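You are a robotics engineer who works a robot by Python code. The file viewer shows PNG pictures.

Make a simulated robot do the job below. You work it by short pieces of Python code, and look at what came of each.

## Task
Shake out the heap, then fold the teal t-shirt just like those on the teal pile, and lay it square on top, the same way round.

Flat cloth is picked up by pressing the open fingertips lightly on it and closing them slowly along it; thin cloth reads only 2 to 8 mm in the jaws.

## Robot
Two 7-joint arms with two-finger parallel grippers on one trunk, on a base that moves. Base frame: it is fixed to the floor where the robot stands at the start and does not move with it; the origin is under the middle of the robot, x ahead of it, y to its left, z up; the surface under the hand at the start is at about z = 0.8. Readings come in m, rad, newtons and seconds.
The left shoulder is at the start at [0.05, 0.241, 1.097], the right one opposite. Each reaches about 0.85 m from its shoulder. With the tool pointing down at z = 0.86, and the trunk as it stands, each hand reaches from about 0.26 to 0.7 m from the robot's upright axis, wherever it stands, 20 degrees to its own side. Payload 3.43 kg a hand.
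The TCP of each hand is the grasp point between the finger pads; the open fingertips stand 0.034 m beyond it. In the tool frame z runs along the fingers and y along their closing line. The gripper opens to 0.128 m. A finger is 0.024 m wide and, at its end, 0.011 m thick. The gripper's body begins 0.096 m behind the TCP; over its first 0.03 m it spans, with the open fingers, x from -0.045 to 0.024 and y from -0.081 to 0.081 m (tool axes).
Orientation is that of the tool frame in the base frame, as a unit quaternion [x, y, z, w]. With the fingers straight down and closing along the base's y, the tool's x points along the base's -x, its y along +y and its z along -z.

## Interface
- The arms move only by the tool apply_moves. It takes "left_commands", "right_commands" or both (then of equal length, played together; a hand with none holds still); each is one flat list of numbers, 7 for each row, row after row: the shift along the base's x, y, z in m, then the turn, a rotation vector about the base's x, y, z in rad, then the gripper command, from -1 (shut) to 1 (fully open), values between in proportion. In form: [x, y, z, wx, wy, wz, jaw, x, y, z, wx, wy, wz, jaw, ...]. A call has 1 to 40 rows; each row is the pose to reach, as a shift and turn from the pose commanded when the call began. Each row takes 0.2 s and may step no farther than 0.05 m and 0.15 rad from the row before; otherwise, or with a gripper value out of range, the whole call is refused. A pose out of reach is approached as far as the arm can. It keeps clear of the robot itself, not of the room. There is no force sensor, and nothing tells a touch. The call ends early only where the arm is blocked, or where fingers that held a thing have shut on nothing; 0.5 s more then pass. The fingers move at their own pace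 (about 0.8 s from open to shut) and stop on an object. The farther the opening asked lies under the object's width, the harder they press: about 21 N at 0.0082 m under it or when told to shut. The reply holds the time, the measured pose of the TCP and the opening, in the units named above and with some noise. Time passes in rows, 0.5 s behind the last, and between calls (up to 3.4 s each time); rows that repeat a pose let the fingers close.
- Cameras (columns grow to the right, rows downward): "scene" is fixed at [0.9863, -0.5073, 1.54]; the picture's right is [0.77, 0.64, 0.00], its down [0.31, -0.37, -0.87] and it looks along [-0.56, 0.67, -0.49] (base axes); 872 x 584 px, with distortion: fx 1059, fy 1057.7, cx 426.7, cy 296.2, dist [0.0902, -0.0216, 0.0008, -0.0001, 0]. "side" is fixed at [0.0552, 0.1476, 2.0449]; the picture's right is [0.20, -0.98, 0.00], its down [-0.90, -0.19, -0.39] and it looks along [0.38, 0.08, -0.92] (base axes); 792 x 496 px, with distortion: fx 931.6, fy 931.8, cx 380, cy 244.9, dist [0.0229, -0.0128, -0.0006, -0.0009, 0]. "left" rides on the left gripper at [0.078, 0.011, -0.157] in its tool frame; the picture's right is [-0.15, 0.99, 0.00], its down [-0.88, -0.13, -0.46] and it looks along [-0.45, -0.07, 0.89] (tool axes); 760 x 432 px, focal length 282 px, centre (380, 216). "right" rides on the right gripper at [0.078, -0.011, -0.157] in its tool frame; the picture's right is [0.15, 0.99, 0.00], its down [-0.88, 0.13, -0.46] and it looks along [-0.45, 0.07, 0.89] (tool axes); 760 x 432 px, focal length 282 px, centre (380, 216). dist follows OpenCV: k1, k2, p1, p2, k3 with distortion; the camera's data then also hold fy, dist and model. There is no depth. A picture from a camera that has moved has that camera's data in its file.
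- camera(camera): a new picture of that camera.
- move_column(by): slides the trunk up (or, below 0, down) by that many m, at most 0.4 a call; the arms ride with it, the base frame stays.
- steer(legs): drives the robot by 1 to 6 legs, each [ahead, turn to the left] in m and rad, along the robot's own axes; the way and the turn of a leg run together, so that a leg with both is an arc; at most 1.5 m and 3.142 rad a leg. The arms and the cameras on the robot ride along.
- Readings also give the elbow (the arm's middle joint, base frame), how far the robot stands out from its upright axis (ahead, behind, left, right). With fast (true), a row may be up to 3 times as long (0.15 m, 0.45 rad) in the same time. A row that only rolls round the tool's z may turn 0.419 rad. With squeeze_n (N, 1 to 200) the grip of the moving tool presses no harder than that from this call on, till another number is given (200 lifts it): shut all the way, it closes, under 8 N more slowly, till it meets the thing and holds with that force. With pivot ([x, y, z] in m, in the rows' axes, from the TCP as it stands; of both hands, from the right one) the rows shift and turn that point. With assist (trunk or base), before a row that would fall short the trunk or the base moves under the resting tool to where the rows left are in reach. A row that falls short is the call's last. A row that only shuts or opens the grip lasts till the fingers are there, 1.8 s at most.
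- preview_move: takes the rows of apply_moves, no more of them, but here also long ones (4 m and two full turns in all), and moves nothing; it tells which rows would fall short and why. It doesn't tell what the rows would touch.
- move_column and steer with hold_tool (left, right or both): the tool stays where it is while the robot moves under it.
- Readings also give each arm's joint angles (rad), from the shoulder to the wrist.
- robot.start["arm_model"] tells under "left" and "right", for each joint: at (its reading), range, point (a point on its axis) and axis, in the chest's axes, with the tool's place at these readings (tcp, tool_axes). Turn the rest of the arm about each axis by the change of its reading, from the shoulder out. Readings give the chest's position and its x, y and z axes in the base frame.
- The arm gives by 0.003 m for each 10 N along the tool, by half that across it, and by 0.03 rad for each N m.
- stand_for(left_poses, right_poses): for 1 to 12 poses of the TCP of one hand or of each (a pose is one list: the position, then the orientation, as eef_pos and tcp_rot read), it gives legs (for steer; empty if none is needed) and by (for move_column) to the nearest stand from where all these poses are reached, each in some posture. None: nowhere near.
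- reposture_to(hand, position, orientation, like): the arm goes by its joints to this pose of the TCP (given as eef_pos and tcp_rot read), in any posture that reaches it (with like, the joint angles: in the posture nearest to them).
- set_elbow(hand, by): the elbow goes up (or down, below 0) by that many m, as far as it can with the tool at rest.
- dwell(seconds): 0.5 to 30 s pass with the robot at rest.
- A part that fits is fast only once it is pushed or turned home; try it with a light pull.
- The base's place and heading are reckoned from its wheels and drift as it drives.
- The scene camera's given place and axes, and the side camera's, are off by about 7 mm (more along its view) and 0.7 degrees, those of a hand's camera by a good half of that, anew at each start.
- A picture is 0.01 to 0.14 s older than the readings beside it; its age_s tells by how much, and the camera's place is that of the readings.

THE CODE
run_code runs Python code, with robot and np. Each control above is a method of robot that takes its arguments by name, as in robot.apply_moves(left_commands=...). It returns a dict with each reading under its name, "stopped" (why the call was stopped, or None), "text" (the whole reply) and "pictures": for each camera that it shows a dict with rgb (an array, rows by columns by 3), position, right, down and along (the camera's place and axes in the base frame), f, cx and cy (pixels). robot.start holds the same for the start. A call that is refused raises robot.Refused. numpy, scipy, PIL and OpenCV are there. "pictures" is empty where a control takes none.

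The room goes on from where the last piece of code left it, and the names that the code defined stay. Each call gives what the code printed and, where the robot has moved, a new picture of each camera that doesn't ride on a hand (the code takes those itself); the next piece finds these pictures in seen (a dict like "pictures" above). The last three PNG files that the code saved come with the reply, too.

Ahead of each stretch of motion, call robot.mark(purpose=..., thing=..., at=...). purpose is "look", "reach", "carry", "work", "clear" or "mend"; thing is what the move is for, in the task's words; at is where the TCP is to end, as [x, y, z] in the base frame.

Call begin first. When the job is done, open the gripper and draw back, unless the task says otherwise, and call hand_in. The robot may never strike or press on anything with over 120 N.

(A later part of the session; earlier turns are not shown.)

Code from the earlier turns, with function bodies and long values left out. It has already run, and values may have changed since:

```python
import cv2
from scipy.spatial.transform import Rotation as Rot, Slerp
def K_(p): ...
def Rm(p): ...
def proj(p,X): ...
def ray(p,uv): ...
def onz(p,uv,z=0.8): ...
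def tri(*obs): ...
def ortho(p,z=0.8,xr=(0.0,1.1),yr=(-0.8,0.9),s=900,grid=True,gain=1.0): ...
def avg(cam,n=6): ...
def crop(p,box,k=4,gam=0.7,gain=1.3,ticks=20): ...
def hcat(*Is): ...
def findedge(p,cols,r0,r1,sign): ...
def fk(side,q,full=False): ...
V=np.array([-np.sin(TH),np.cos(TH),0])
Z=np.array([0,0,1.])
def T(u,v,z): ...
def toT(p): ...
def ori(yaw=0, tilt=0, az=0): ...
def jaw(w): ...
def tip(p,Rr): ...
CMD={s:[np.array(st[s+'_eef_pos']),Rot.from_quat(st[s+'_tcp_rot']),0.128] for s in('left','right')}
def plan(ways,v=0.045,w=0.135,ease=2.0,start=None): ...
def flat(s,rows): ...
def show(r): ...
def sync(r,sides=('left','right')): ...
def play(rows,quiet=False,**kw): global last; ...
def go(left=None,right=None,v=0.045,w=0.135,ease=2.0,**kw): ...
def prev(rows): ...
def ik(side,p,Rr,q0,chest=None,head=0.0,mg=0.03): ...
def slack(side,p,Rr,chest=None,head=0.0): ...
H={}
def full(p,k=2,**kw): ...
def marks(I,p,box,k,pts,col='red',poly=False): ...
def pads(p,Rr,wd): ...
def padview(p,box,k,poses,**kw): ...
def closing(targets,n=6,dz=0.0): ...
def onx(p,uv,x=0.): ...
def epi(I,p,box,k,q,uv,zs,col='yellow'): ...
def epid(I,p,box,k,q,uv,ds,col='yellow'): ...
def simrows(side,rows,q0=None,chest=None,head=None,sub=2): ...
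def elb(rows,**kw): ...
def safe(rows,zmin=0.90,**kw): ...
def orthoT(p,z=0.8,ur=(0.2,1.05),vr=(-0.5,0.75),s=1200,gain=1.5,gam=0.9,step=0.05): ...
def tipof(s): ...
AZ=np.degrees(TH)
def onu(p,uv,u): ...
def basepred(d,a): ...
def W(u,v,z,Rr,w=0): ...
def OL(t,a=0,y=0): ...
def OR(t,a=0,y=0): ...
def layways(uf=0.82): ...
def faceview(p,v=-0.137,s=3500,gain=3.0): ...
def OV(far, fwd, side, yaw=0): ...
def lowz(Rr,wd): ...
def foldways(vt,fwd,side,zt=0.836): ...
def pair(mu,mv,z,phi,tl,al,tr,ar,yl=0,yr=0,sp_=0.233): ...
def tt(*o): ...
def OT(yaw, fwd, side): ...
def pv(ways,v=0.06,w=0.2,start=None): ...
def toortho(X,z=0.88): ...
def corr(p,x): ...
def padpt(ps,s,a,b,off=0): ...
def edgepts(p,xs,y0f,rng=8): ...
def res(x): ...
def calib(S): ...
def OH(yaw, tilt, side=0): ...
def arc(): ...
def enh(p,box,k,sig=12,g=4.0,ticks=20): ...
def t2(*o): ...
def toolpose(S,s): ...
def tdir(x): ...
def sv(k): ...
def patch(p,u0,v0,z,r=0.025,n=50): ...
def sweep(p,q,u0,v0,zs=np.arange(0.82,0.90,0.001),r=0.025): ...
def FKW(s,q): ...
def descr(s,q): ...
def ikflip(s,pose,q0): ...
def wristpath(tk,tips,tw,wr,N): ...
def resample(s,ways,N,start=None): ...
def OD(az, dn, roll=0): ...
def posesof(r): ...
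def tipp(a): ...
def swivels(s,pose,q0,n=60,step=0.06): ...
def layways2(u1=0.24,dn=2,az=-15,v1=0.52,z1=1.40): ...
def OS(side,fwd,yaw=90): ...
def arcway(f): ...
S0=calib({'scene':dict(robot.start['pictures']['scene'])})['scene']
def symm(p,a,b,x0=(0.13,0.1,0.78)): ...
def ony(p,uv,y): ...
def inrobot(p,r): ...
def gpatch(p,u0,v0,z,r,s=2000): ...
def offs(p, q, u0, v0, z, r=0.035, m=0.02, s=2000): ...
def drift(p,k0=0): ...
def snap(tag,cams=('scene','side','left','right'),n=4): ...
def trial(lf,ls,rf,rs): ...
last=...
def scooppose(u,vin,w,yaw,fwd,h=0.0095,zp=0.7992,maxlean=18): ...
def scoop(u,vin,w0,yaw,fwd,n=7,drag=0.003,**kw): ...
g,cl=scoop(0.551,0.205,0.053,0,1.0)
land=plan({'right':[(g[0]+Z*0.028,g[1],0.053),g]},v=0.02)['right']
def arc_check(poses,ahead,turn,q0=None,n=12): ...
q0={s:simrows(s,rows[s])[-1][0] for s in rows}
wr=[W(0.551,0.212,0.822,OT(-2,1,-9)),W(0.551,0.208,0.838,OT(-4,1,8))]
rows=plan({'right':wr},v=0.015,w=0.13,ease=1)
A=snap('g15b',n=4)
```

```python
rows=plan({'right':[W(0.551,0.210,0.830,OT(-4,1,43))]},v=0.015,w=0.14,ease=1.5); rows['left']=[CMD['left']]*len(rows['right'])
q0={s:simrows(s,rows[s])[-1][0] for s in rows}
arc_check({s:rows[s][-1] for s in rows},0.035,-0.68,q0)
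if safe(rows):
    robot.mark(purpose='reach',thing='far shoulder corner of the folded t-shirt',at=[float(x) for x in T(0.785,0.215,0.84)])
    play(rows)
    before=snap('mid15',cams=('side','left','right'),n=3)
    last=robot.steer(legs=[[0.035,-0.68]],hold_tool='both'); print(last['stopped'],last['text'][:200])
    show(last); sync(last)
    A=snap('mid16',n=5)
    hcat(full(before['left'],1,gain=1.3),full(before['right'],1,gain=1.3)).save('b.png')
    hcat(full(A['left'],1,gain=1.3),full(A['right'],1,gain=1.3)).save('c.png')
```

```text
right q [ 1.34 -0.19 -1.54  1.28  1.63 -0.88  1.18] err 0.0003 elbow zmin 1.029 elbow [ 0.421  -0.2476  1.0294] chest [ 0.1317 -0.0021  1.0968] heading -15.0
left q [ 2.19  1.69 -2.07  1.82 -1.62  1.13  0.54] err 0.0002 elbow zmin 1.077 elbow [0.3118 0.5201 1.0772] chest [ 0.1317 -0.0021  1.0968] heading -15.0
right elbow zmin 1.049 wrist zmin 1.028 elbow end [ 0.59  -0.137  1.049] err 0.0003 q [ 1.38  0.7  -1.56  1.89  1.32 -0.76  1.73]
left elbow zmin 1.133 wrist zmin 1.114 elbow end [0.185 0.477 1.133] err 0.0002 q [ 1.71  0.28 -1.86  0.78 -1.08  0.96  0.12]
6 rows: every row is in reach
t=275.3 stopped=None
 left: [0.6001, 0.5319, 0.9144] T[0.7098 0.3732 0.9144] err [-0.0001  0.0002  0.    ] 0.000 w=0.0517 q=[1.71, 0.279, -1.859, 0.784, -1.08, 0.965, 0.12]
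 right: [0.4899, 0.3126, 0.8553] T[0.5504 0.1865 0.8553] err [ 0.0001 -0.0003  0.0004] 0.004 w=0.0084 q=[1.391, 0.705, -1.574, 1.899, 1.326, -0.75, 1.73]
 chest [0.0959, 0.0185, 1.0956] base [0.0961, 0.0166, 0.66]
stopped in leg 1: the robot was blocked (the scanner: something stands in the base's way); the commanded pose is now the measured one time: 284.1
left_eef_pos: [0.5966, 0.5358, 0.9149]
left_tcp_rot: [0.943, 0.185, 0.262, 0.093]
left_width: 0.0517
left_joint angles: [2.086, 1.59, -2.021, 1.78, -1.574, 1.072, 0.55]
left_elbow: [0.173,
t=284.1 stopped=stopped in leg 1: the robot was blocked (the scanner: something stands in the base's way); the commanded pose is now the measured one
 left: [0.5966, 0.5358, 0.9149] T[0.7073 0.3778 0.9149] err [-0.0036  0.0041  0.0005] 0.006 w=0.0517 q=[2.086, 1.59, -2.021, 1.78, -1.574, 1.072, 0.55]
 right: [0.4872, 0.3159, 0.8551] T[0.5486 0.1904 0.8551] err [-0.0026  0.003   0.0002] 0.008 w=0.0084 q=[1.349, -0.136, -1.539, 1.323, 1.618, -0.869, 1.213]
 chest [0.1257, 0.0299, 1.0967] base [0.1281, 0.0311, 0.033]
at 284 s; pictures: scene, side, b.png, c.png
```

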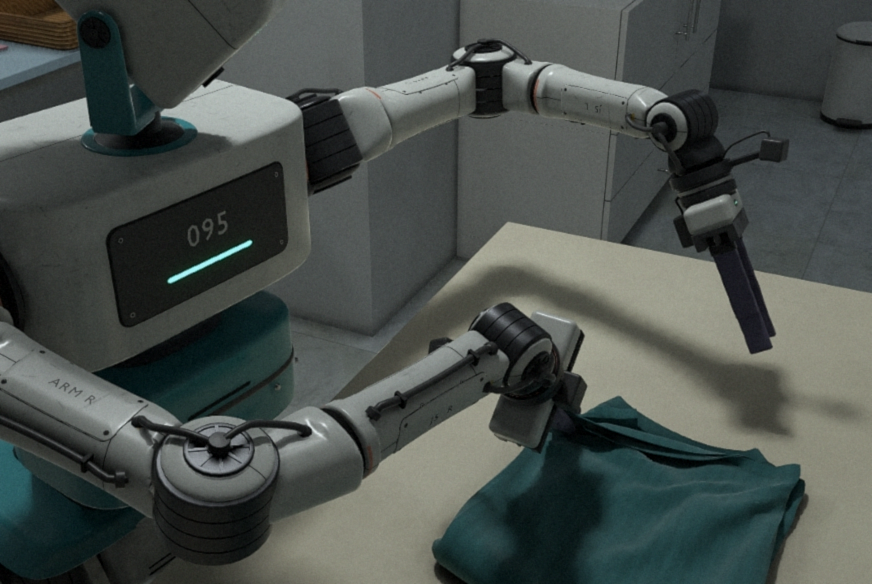

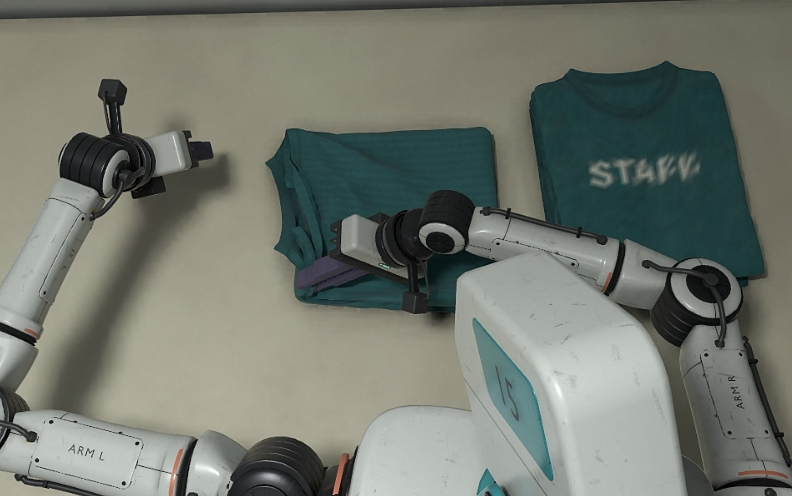

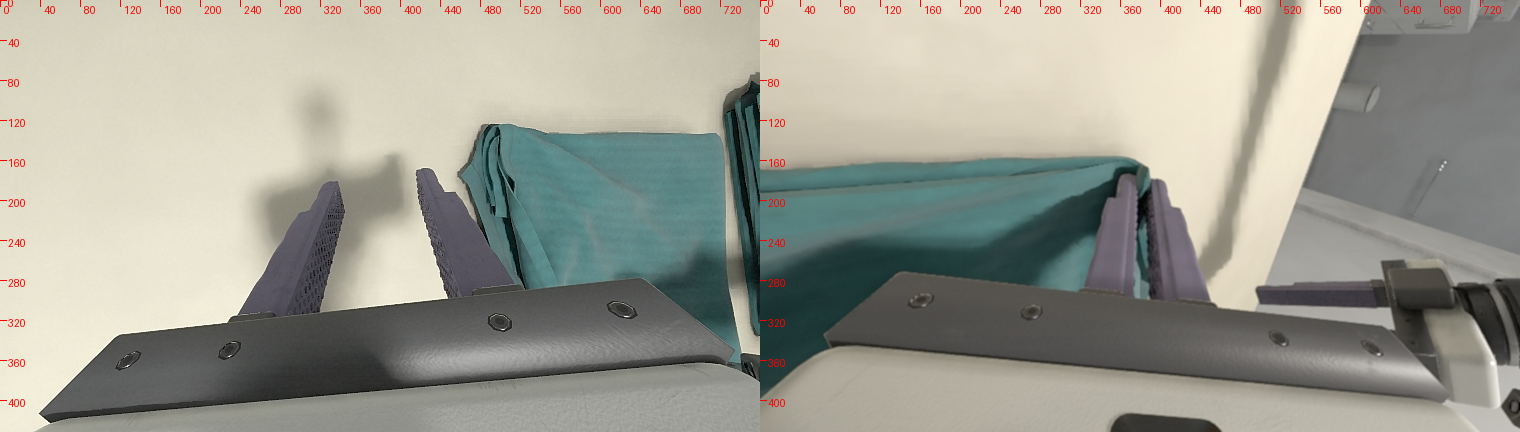

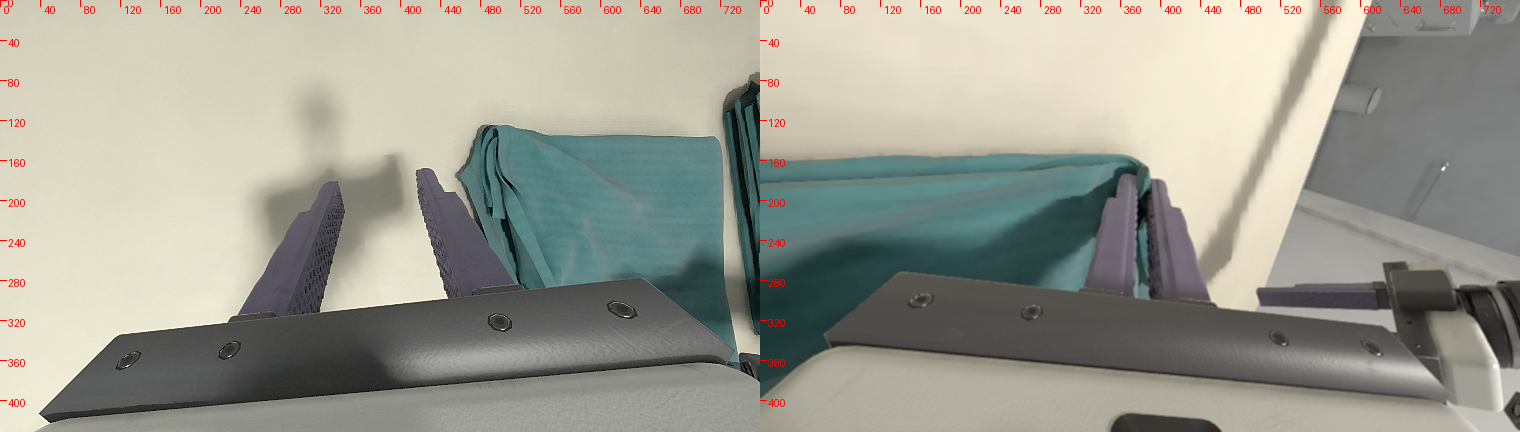

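```python
print(last['text'][-700:])
def tm(p,q,c,r=14,m=8,k=6):
    x,y=int(round(c[0])),int(round(c[1]))
    a=cv2.resize(np.asarray(p['rgb'],np.float32).mean(2)[y-r:y+r,x-r:x+r],None,fx=k,fy=k,interpolation=cv2.INTER_CUBIC)
    b=cv2.resize(np.asarray(q['rgb'],np.float32).mean(2)[y-r-m:y+r+m,x-r-m:x+r+m],None,fx=k,fy=k,interpolation=cv2.INTER_CUBIC)
    s=cv2.matchTemplate(b,a,cv2.TM_CCOEFF_NORMED); i,j=np.unravel_index(s.argmax(),s.shape); return np.array([j/k-m,i/k-m]),float(s.max())
for s in('left','right'):
    X0=tipp(posesof(H['mid15_r'])[s=='right']); X1=tipp(posesof(H['mid16_r'])[s=='right'])
    d={'left':0.02,'right':0.06}[s]; z0=posesof(H['mid15_r'])[s=='right'][1].as_matrix()[:,2]; z1=posesof(H['mid16_r'])[s=='right'][1].as_matrix()[:,2]
    X0=X0-d*z0; X1=X1-d*z1
    c=proj(before['side'],X0); dpx,sc=tm(before['side'],A['side'],c)
    Xs=onz(A['side'],c+dpx,X1[2]); print(s,'reckoned move',toT(X1-X0),'seen move',toT(Xs-X0),round(sc,2),'drift',toT(X1-Xs),'at',toT(X1))
for nm,u0,v0,z in [('pile farL',0.835,-0.135,0.83),('pile side',0.79,-0.13,0.83)]:
    print(nm,offs(before['left'],A['left'],u0,v0,z,r=0.03))
hcat(padview(A['side'],(150,110,240,190),8,posesof(last)[:1],gain=1.6),padview(A['scene'],(720,290,810,370),8,posesof(last)[:1],gain=2.2)).save('a.png')
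hcat(padview(before['side'],(150,110,240,190),8,posesof(H['mid15_r'])[:1],gain=1.6),padview(H['g15b']['scene'],(720,290,810,370),8,posesof(H['g15b_r'])[:1],gain=2.2)).save('b.png')
```

```text
: 0.0517
left_joint angles: [2.086, 1.59, -2.021, 1.78, -1.574, 1.072, 0.55]
left_elbow: [0.173, 0.583, 1.095]
right_eef_pos: [0.4872, 0.3159, 0.8551]
right_tcp_rot: [-0.08, 0.927, 0.363, -0.05]
right_width: 0.0084
right_joint angles: [1.349, -0.136, -1.539, 1.323, 1.618, -0.869, 1.213]
right_elbow: [0.478, -0.138, 1.03]
trunk travel left (down, up): [-0.268, 0.133]
robot x, y, heading: [0.1281, 0.0311, 0.033]
stands out: [0.52, 0.28, 0.6, 0.3]
chest position: [0.1257, 0.0299, 1.0967]
chest axes: [[0.9995, 0.0311, 0.0], [-0.0311, 0.9995, 0.0], [0.0, 0.0, 1.0]]
stopped in leg 1: the robot was blocked (the scanner: something stands in the base's way); the commanded pose is now the measured one
left reckoned move [-0.0025  0.0047  0.0005] seen move [-0.0007  0.0017  0.0005] 1.0 drift [-0.0017  0.003   0.    ] at [0.7142 0.3749 0.9031]
right reckoned move [-0.0017  0.0039 -0.0001] seen move [-0.0009  0.0016 -0.0001] 0.96 drift [-0.0008  0.0023 -0.    ] at [0.5482 0.1726 0.8741]
pile farL (np.float64(0.001), np.float64(0.004), 1.0)
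pile side (np.float64(-0.001), np.float64(0.004), 0.99)
at 284 s; pictures: a.png, b.png
```

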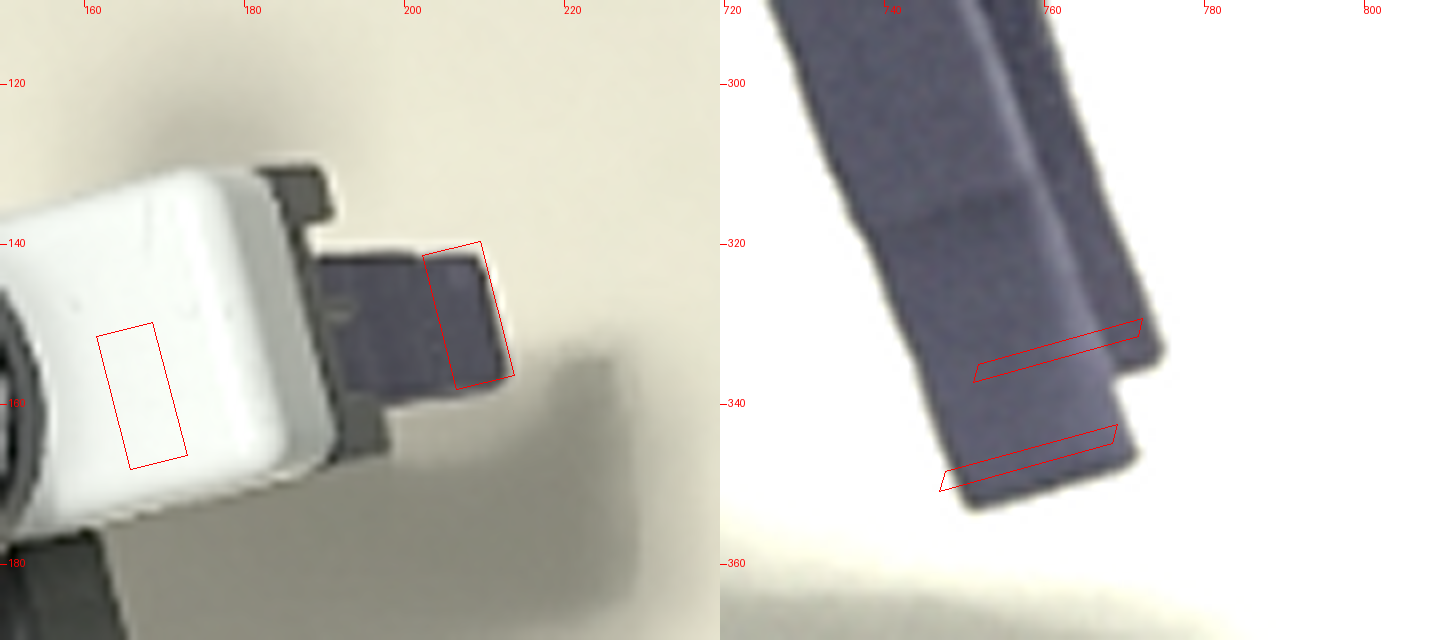

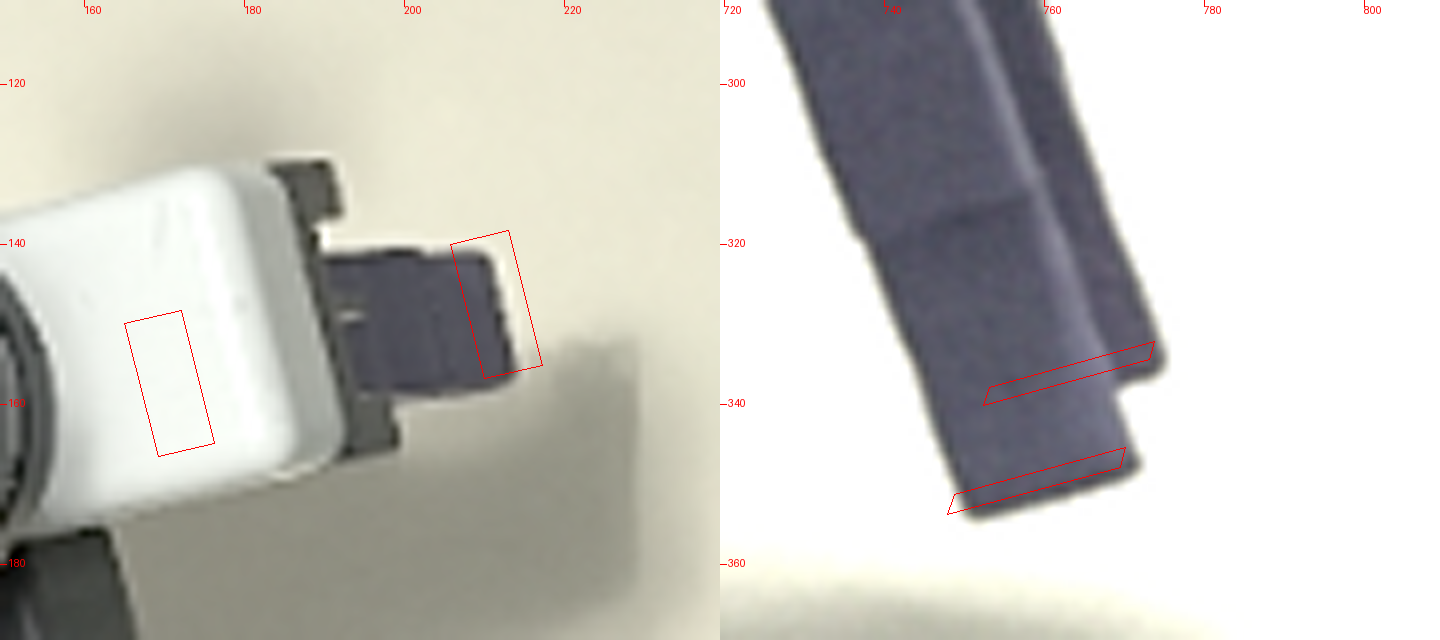

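```python
print('far corner',tt(('side',(287.5,128)),('left',(483,126))))
g,cl=scoop(0.783,0.196,0.055,174,-1.0)
hov=(g[0]+Z*0.055+V*0.004,g[1],0.055)
rows=plan({'left':[W(0.765,0.27,0.885,OT(177,12,-11),0.055),hov]},v=0.04); rows['right']=[CMD['right']]*len(rows['left'])
if safe(rows):
    play({'left':rows['left']}); A=snap('pre16',n=5)
    hcat(padview(A['left'],(300,110,460,260),5,[g],gain=1.9),orthoT(A['left'],0.812,(0.68,0.86),(0.12,0.30),4200,gain=1.8,step=0.02)).save('a.png')
    crop(A['scene'],(520,360,872,564),4,gain=2.6).save('b.png')
```

```text
far corner ([0.8006, 0.2369, 0.8151], [0.8, 1.3])
left elbow zmin 1.107 wrist zmin 1.120 elbow end [0.408 0.462 1.148] err 0.0002 q [ 1.81  0.68 -2.    0.88 -1.11  1.46  0.23]
right elbow zmin 1.031 wrist zmin 1.028 elbow end [ 0.479 -0.138  1.031] err 0.0003 q [ 1.35 -0.13 -1.54  1.32  1.62 -0.87  1.22]
6 rows: every row is in reach
t=285.7 stopped=None
 left: [0.7091, 0.4126, 0.8934] T[0.7871 0.2313 0.8934] err [ 0.0003 -0.0005 -0.0001] 0.007 w=0.0547 q=[1.791, 0.688, -1.96, 0.874, -1.129, 1.477, 0.229]
 right: [0.487, 0.316, 0.8552] T[0.5484 0.1905 0.8552] err [-0.0002  0.0001  0.0001] 0.000 w=0.0084 q=[1.349, -0.136, -1.539, 1.323, 1.618, -0.869, 1.213]
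 chest [0.1257, 0.0299, 1.0967] base [0.1281, 0.0311, 0.033]
at 286 s; pictures: scene, side, a.png, b.png
```

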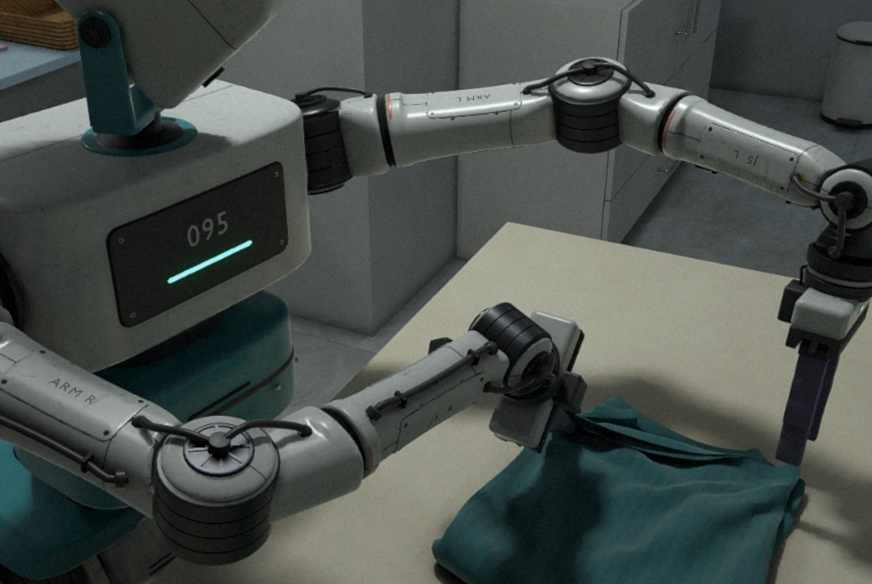

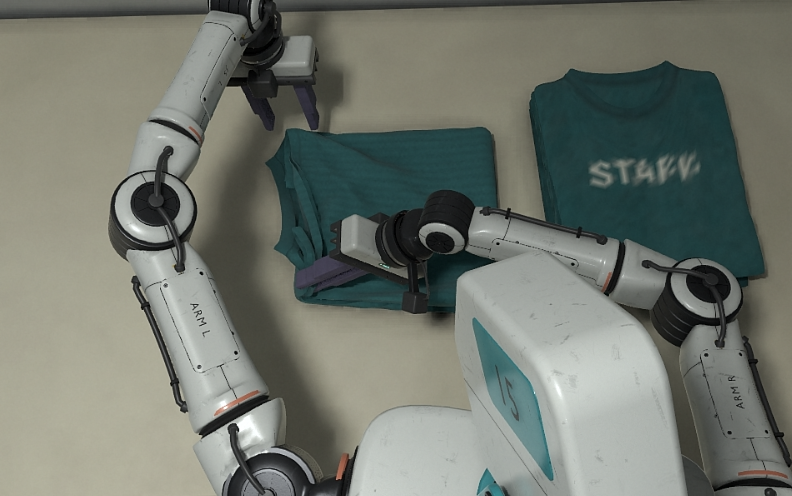

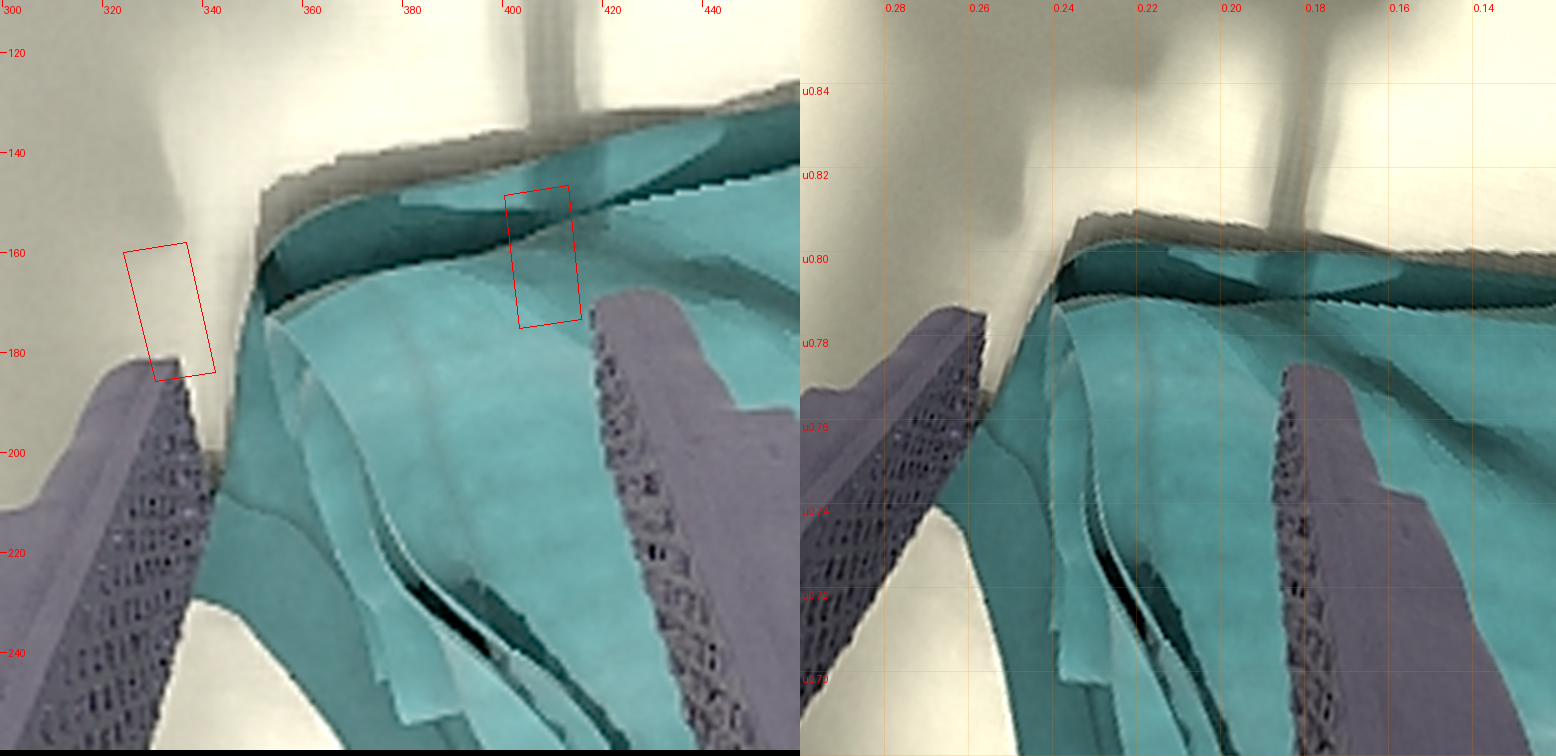

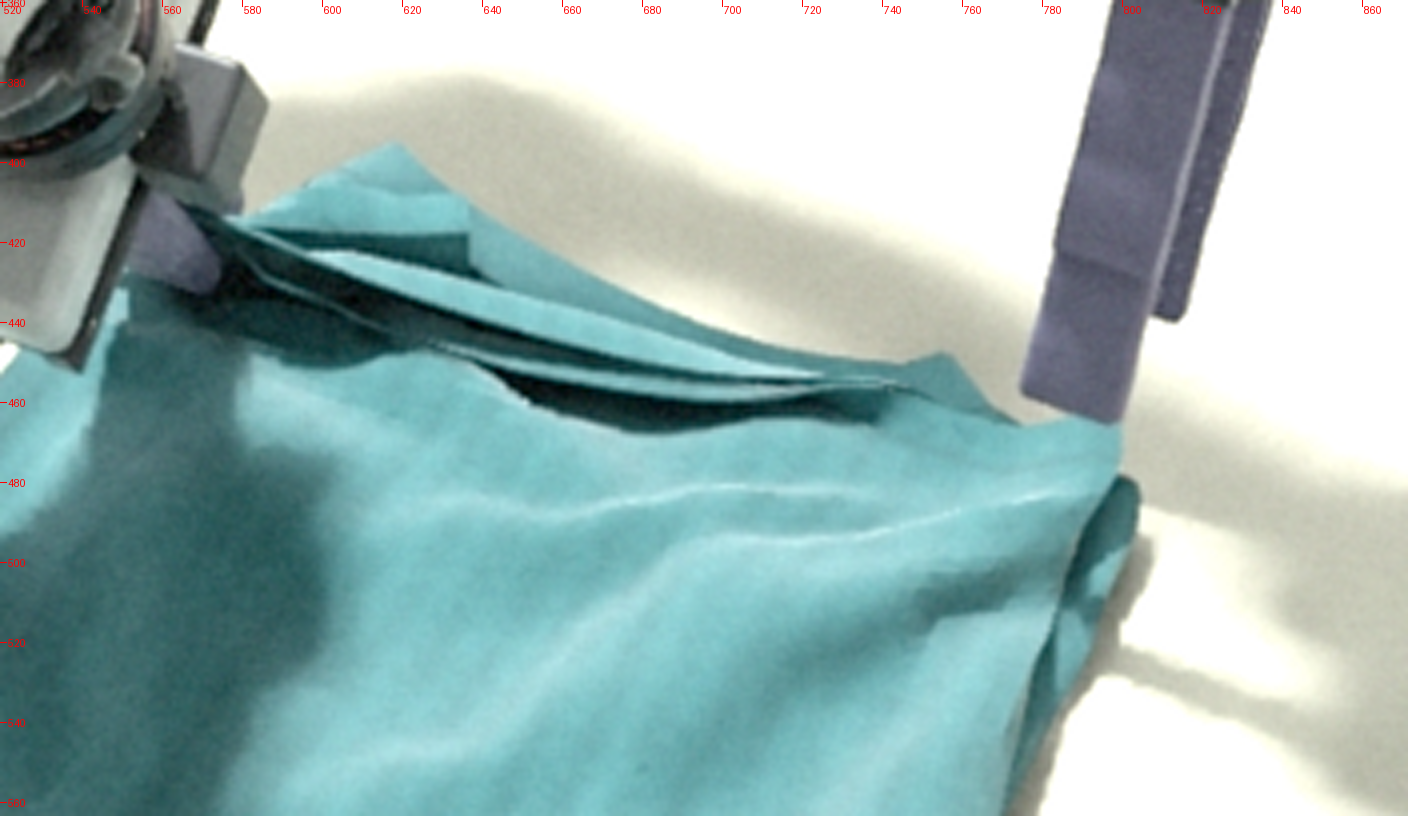

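```python
g,cl=scoop(0.7795,0.2035,0.055,174,-1.0)
print(np.round([[toT(c) for c in q] for q in pads(*g)],4))
land=plan({'left':[(g[0]+Z*0.028,g[1],0.055),g]},v=0.02)['left']
rows={'left':land+cl}; rows['right']=[CMD['right']]*len(rows['left'])
if safe(rows):
    r=play({'left':land}); B=snap('g16a',cams=('left',),n=3)
    ez=r['left_eef_pos'][2]-g[0][2]; print('ez',ez)
    if ez<0.0022:
        r=play({'left':cl})
    A=snap('g16',n=4)
    hcat(crop(B['left'],(300,120,460,260),5,gain=2.0,gam=0.8),crop(A['left'],(300,120,460,260),5,gain=2.0,gam=0.8)).save('a.png')
    hcat(crop(A['scene'],(700,420,840,540),6,gain=3.0),crop(A['side'],(250,90,370,210),6,gain=2.2)).save('b.png')
```

```text
[[[0.7733 0.2589 0.8011]
  [0.7971 0.2563 0.8007]
  [0.7983 0.2672 0.7992]
  [0.7744 0.2697 0.7996]]

 [[0.7676 0.2048 0.8091]
  [0.7914 0.2022 0.8087]
  [0.7903 0.1914 0.8102]
  [0.7664 0.1939 0.8106]]]
left elbow zmin 1.109 wrist zmin 1.062 elbow end [0.403 0.475 1.109] err 0.0003 q [ 1.65  0.74 -1.9   0.86 -1.03  1.36  0.14]
right elbow zmin 1.031 wrist zmin 1.028 elbow end [ 0.479 -0.138  1.031] err 0.0003 q [ 1.35 -0.13 -1.54  1.32  1.62 -0.87  1.22]
10 rows: every row is in reach
t=286.7 stopped=None
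 left: [0.7046, 0.4154, 0.8394] T[0.7834 0.2351 0.8394] err [ 0.0001 -0.0003  0.0009] 0.006 w=0.0547 q=[1.716, 0.707, -2.005, 0.915, -1.119, 1.354, 0.223]
 right: [0.4871, 0.3158, 0.8551] T[0.5484 0.1903 0.8551] err [-0.0001 -0.0001  0.    ] 0.002 w=0.0084 q=[1.347, -0.136, -1.541, 1.323, 1.616, -0.867, 1.211]
 chest [0.1256, 0.0298, 1.0978] base [0.1281, 0.0311, 0.033]
ez 0.0008591832699067492
t=288.4 stopped=None
 left: [0.7061, 0.4034, 0.8402] T[0.782  0.223  0.8402] err [0.0001 0.0005 0.0032] 0.003 w=0.008 q=[1.658, 0.74, -1.922, 0.864, -1.009, 1.358, 0.127]
 right: [0.4868, 0.3159, 0.8553] T[0.5482 0.1905 0.8553] err [-0.0004  0.      0.0002] 0.002 w=0.0084 q=[1.347, -0.136, -1.539, 1.323, 1.616, -0.867, 1.211]
 chest [0.1253, 0.0298, 1.0978] base [0.1281, 0.0311, 0.033]
at 288 s; pictures: scene, side, a.png, b.png
```

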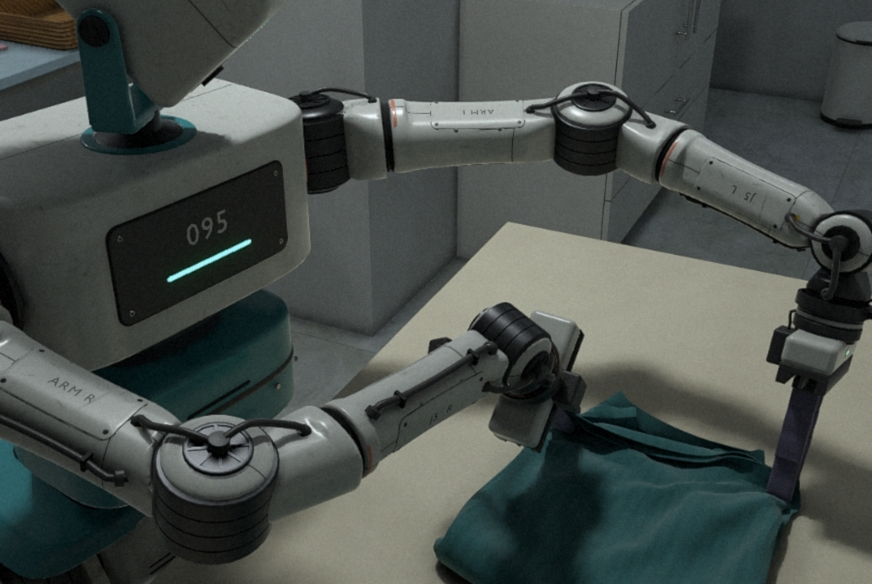

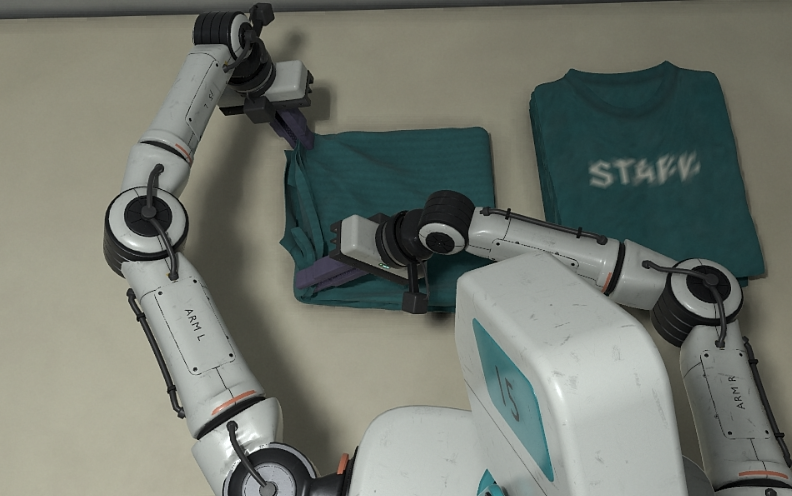

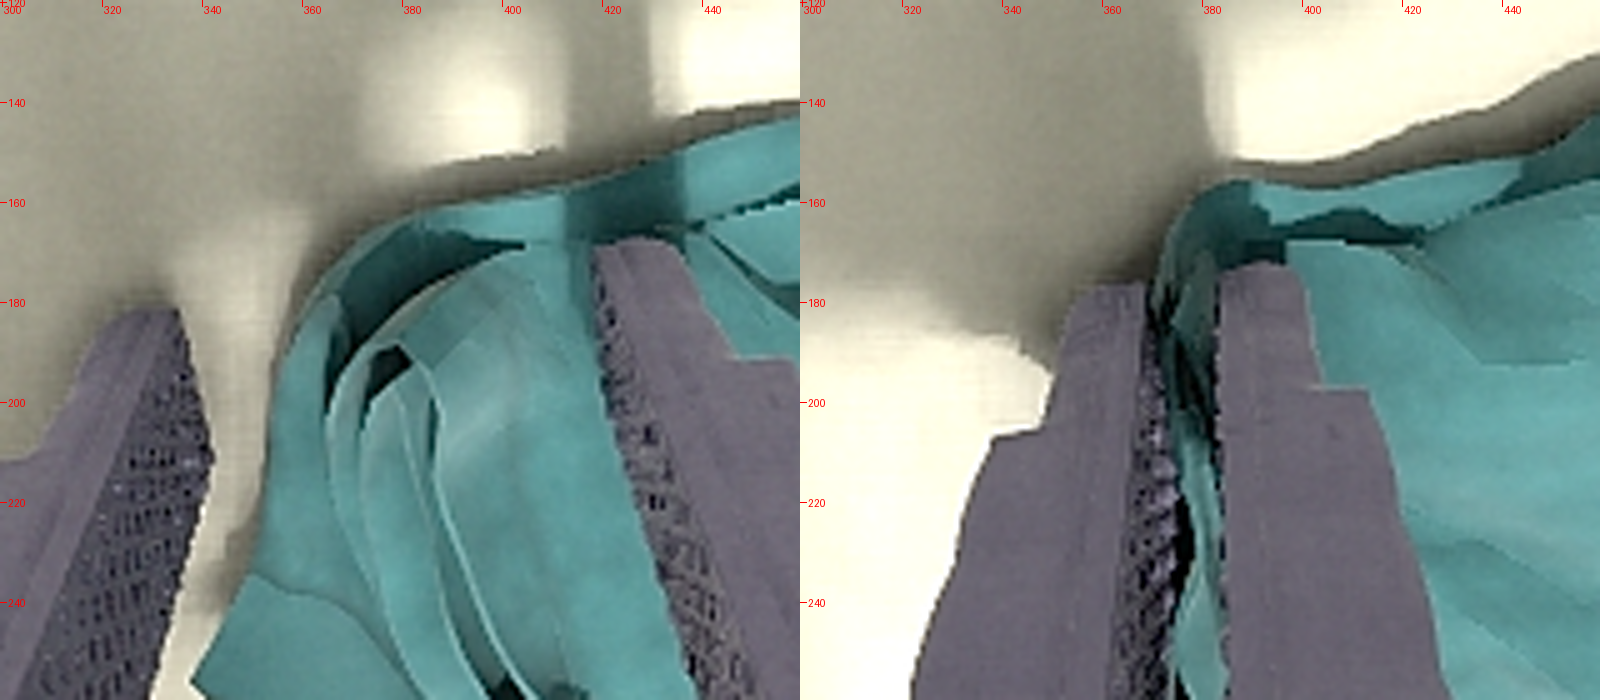

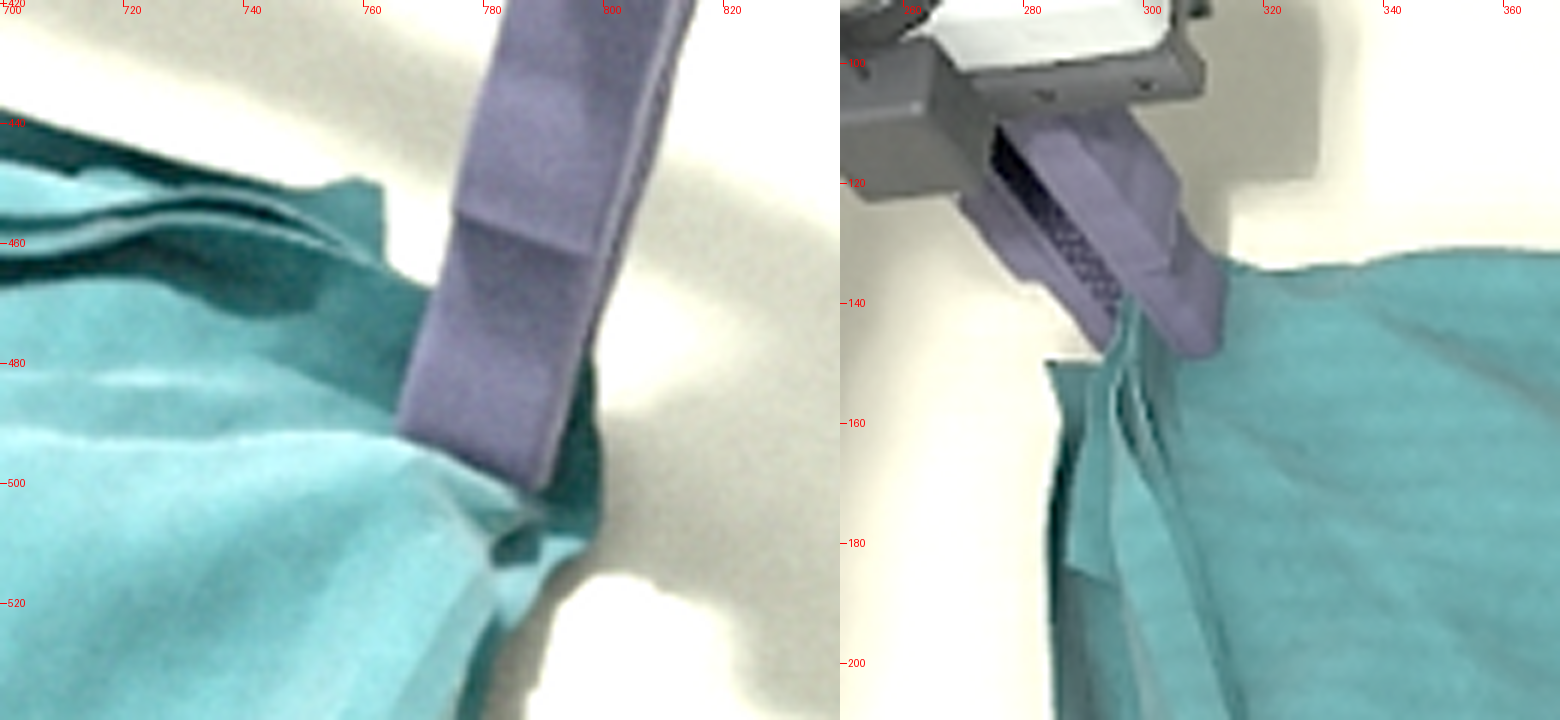

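```python
PS=drift(H['mid13']['side']) ; P0s=drift(H['hang']['side'])
hcat(orthoT(drift(H['pre11']['side']),0.858,(0.48,0.92),(-0.45,-0.10),2200,gain=2,step=0.02),orthoT(H['fold7']['side'],0.858,(0.48,0.92),(-0.45,-0.10),2200,gain=2,step=0.02)).save('a.png')
SP=float(np.linalg.norm((tipp(CMD['left'])-tipp(CMD['right']))[:2])); print('spacing',SP,toT(tipp(CMD['left'])),toT(tipp(CMD['right'])))
def hp(mu,mv,z,phi,tl,tr,sl=0,sr=0,sp=None,dz=0,w=0):
    # pair of hands; phi: direction R->L; t: hinge tilt (fingers toward the hem side = phi-90); s: lean along R->L
    sp=sp or SP; Rz=Rot.from_rotvec(Z*np.radians(phi)); d=np.array([np.cos(np.radians(phi)),np.sin(np.radians(phi))])*sp/2
    return W(mu+d[0],mv+d[1],z+dz,Rz*OT(178,sl,-tl),w),W(mu-d[0],mv-d[1],z+dz,Rz*OT(0,sr,-tr),w)
def ways(ps): return {'left':[p[0] for p in ps],'right':[p[1] for p in ps]}
lift=[hp(0.665,0.195,0.87,0,14,-37,3,1),hp(0.662,0.12,0.965,1,10,-22,10,4),hp(0.658,0.05,1.01,3,10,-10,16,8)]
print(pv(ways(lift)))
def carry(dz,t0l=16,t0r=16,sl=-8):
    return [hp(0.65,0.02,1.17,8,11,-4,16,10,dz=dz),hp(0.61,-0.10,1.19,42,13,6,8,8,dz=dz),hp(0.56,-0.22,1.19,75,15,13,sl+4,3,dz=dz),hp(0.537,-0.280,1.18,92.5,t0l,t0r,sl,0,dz=dz)]
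def lay(dz,t0=16,t1=27,sl0=-8,sl1=-8,L=0.275,u0=0.537,z0=0.882):
    o=[]
    for x in (0.0,0.2,0.45,0.7,0.88,1.0):
        z=(1-x**1.3)**(1/1.3); o.append(hp(u0+L*x,-0.280+0.04*L*x,z0+L*z,92.5,t0+(t1-t0)*x,t0+(t1-t0)*x,sl0+(sl1-sl0)*x,0,dz=dz))
    return o
for dz in(-0.12,-0.06):
  for t0,sl in[(16,-8),(16,-16),(24,-12),(24,-22),(10,-20)]:
    ps=lift+carry(dz,t0,t0,sl)[1:]+lay(dz,t0,28,sl,-8)
    rr=plan(ways(ps),v=0.03,w=0.15,ease=1); idx=np.unique(np.round(np.linspace(0,len(rr['left'])-1,36)).astype(int))
    print(dz,t0,sl,robot.preview_move(**{s+'_commands':flat(s,[x[i] for i in idx]) for s,x in rr.items()})['text'][:230])
```

```text
spacing 0.23112405788618653 [0.7801 0.2122 0.8047] [0.549  0.2136 0.8302]
every row is in reach
-0.12 16 -8 every row is in reach
-0.12 16 -16 every row is in reach
-0.12 24 -12 left hand would fall short: row 24 (row 24: the arm would meet the robot's body; short by 0.017 m and 0.017 rad; the last pose is in reach with the trunk moved by -0.05 m; with assist the robot looks for a place from which the row
-0.12 24 -22 every row is in reach
-0.12 10 -20 every row is in reach
-0.06 16 -8 every row is in reach
-0.06 16 -16 every row is in reach
-0.06 24 -12 every row is in reach
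-0.06 24 -22 every row is in reach
-0.06 10 -20 every row is in reach
at 288 s; pictures: scene, side, a.png
```

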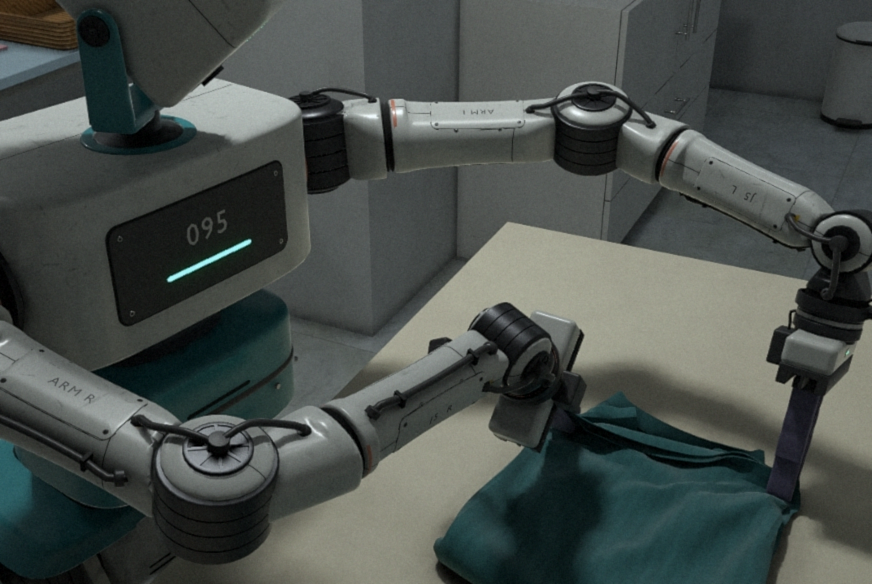

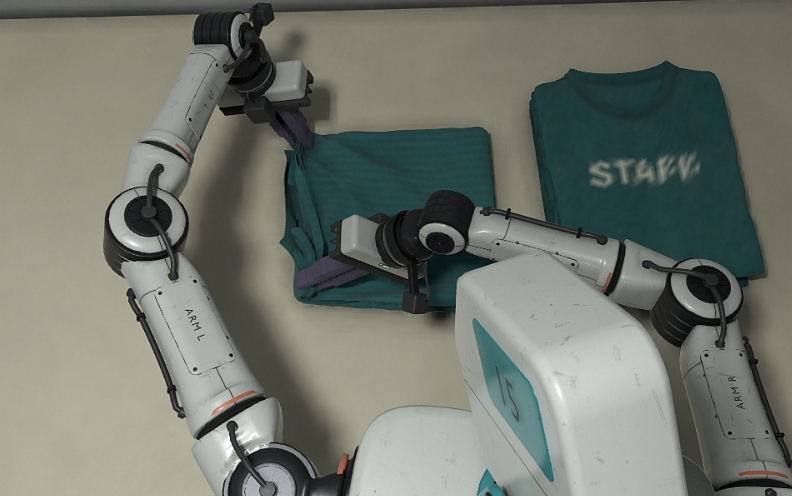

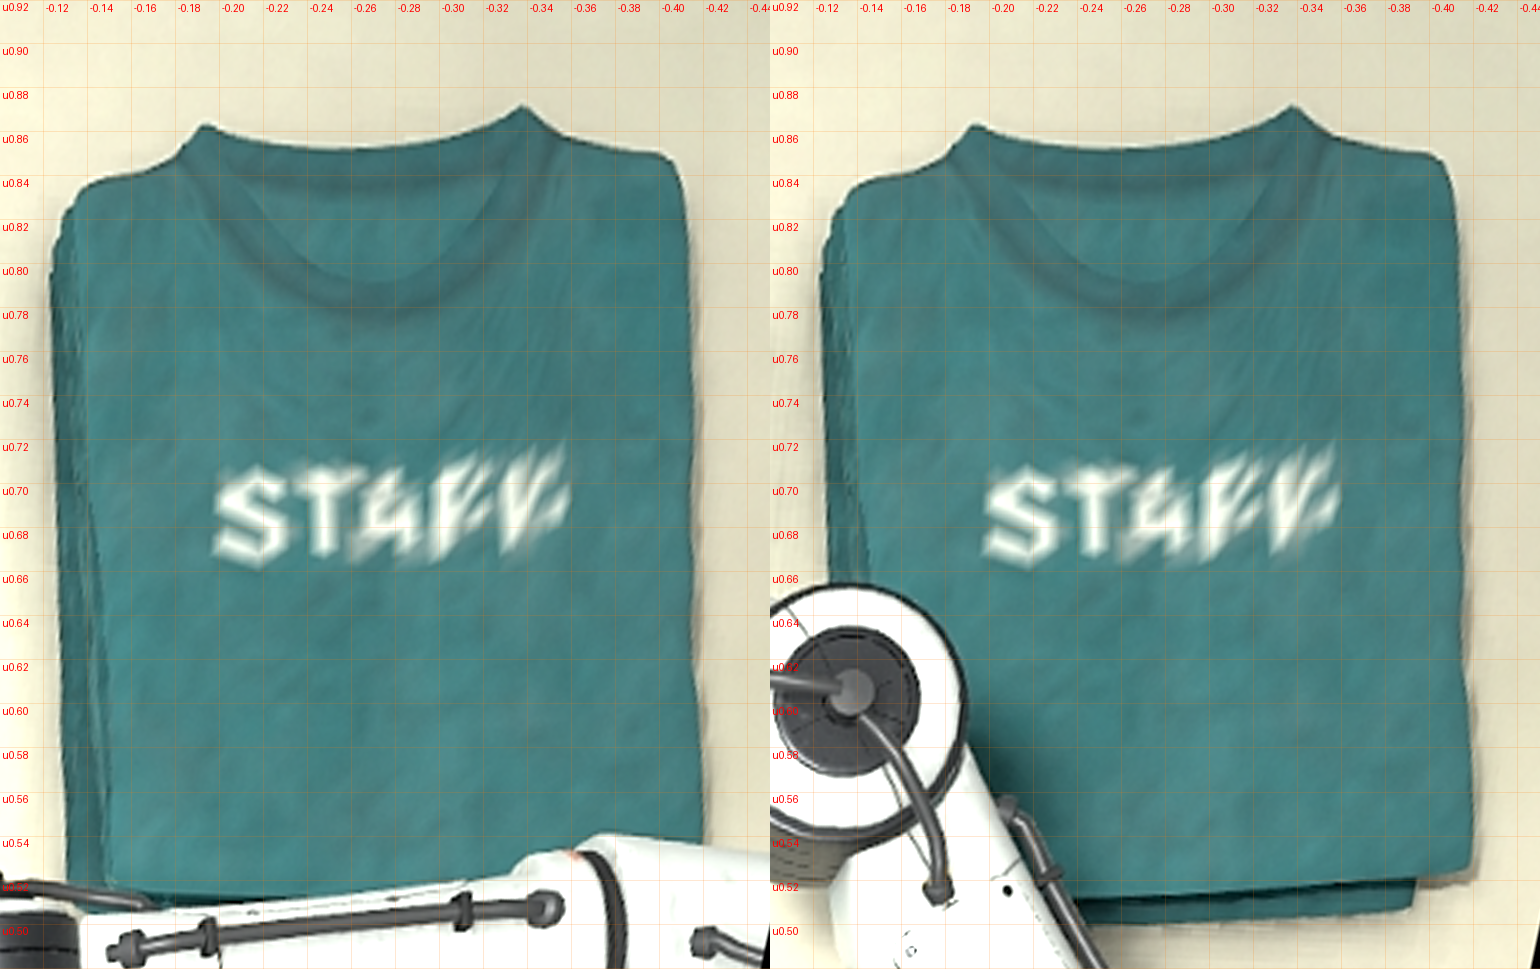

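```python
def carry(dz,t0l=16,t0r=16,sl=-8,top=1.185):
    return [hp(0.645,0.0,1.10,10,11,2,24,16,dz=dz),hp(0.615,-0.09,top-0.005,38,t0l*0.75,t0r*0.55,18,14,dz=dz),hp(0.565,-0.21,top+0.003,72,t0l*0.95,t0r*0.9,sl+10,6,dz=dz),hp(0.537,-0.283,top,92.5,t0l,t0r,sl,0,dz=dz)]
for dz in(0,):
  for t0,tr,sl in[(20,20,-8),(20,20,-16),(26,26,-12),(26,26,-20),(32,26,-20),(14,24,-22)]:
    ps=lift+carry(dz,t0,tr,sl)+lay(dz,t0,28,sl,-8)[1:]
    rr=plan(ways(ps),v=0.03,w=0.15,ease=1); idx=np.unique(np.round(np.linspace(0,len(rr['left'])-1,36)).astype(int))
    print(dz,t0,tr,sl,robot.preview_move(**{s+'_commands':flat(s,[x[i] for i in idx]) for s,x in rr.items()})['text'][:330])
    for s in rr:
        o=simrows(s,rr[s]); Q=np.array([a[0] for a in o]); print('  ',s,'q min',np.round(Q.min(0),2),'max',np.round(Q.max(0),2),'err %.4f'%max(a[3] for a in o))
```

```text
0 20 20 -8 every row is in reach
   left q min [ 1.74 -0.13 -2.27  0.87 -1.26  0.94  0.25] max [ 2.62  0.78 -1.85  1.28 -0.8   1.67  2.9 ] err 0.0003
   right q min [ 1.4  -0.14 -1.55  0.77  1.52 -1.98 -1.46] max [ 2.25  0.85 -1.21  1.55  1.9  -0.92  1.3 ] err 0.0003
0 20 20 -16 every row is in reach
   left q min [ 1.74 -0.13 -2.27  0.87 -1.26  0.94  0.25] max [ 2.63  0.78 -1.83  1.36 -0.81  1.66  2.93] err 0.0003
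   right q min [ 1.4  -0.14 -1.55  0.77  1.52 -1.98 -1.46] max [ 2.25  0.85 -1.21  1.55  1.9  -0.92  1.3 ] err 0.0003
0 26 26 -12 every row is in reach
   left q min [ 1.74 -0.12 -2.26  0.87 -1.26  0.94  0.25] max [ 2.68  0.78 -1.84  1.38 -0.87  1.56  2.97] err 0.0003
   right q min [ 1.4  -0.14 -1.53  0.77  1.41 -1.98 -1.47] max [ 2.21  0.92 -1.22  1.63  1.87 -0.92  1.3 ] err 0.0003
0 26 26 -20 every row is in reach
   left q min [ 1.74 -0.14 -2.31  0.87 -1.26  0.92  0.25] max [ 2.69  0.78 -1.82  1.5  -0.88  1.56  2.97] err 0.0003
   right q min [ 1.4  -0.14 -1.53  0.77  1.41 -1.98 -1.47] max [ 2.21  0.92 -1.22  1.63  1.87 -0.92  1.3 ] err 0.0003
0 32 26 -20 left hand would fall short: row 24 (row 24: the arm would meet the robot's body; short by 0.004 m and 0.017 rad; another posture of the arm reaches the last pose; with assist the robot looks for a place from which the rows are in reach)
   left q min [ 1.74 -0.17 -2.4   0.87 -1.26  0.88  0.25] max [ 2.84  0.78 -1.83  1.58 -0.82  1.48  2.97] err 0.0003
   right q min [ 1.4  -0.14 -1.53  0.77  1.41 -1.98 -1.47] max [ 2.21  0.95 -1.22  1.63  1.87 -0.92  1.29] err 0.0003
0 14 24 -22 every row is in reach
   left q min [ 1.74 -0.13 -2.28  0.85 -1.26  0.93  0.25] max [ 2.58  0.78 -1.8   1.37 -0.76  1.76  2.9 ] err 0.0003
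   right q min [ 1.4  -0.14 -1.53  0.77  1.44 -1.98 -1.47] max [ 2.21  0.9  -1.22  1.6   1.88 -0.92  1.3 ] err 0.0003
at 288 s; pictures: scene, side
```

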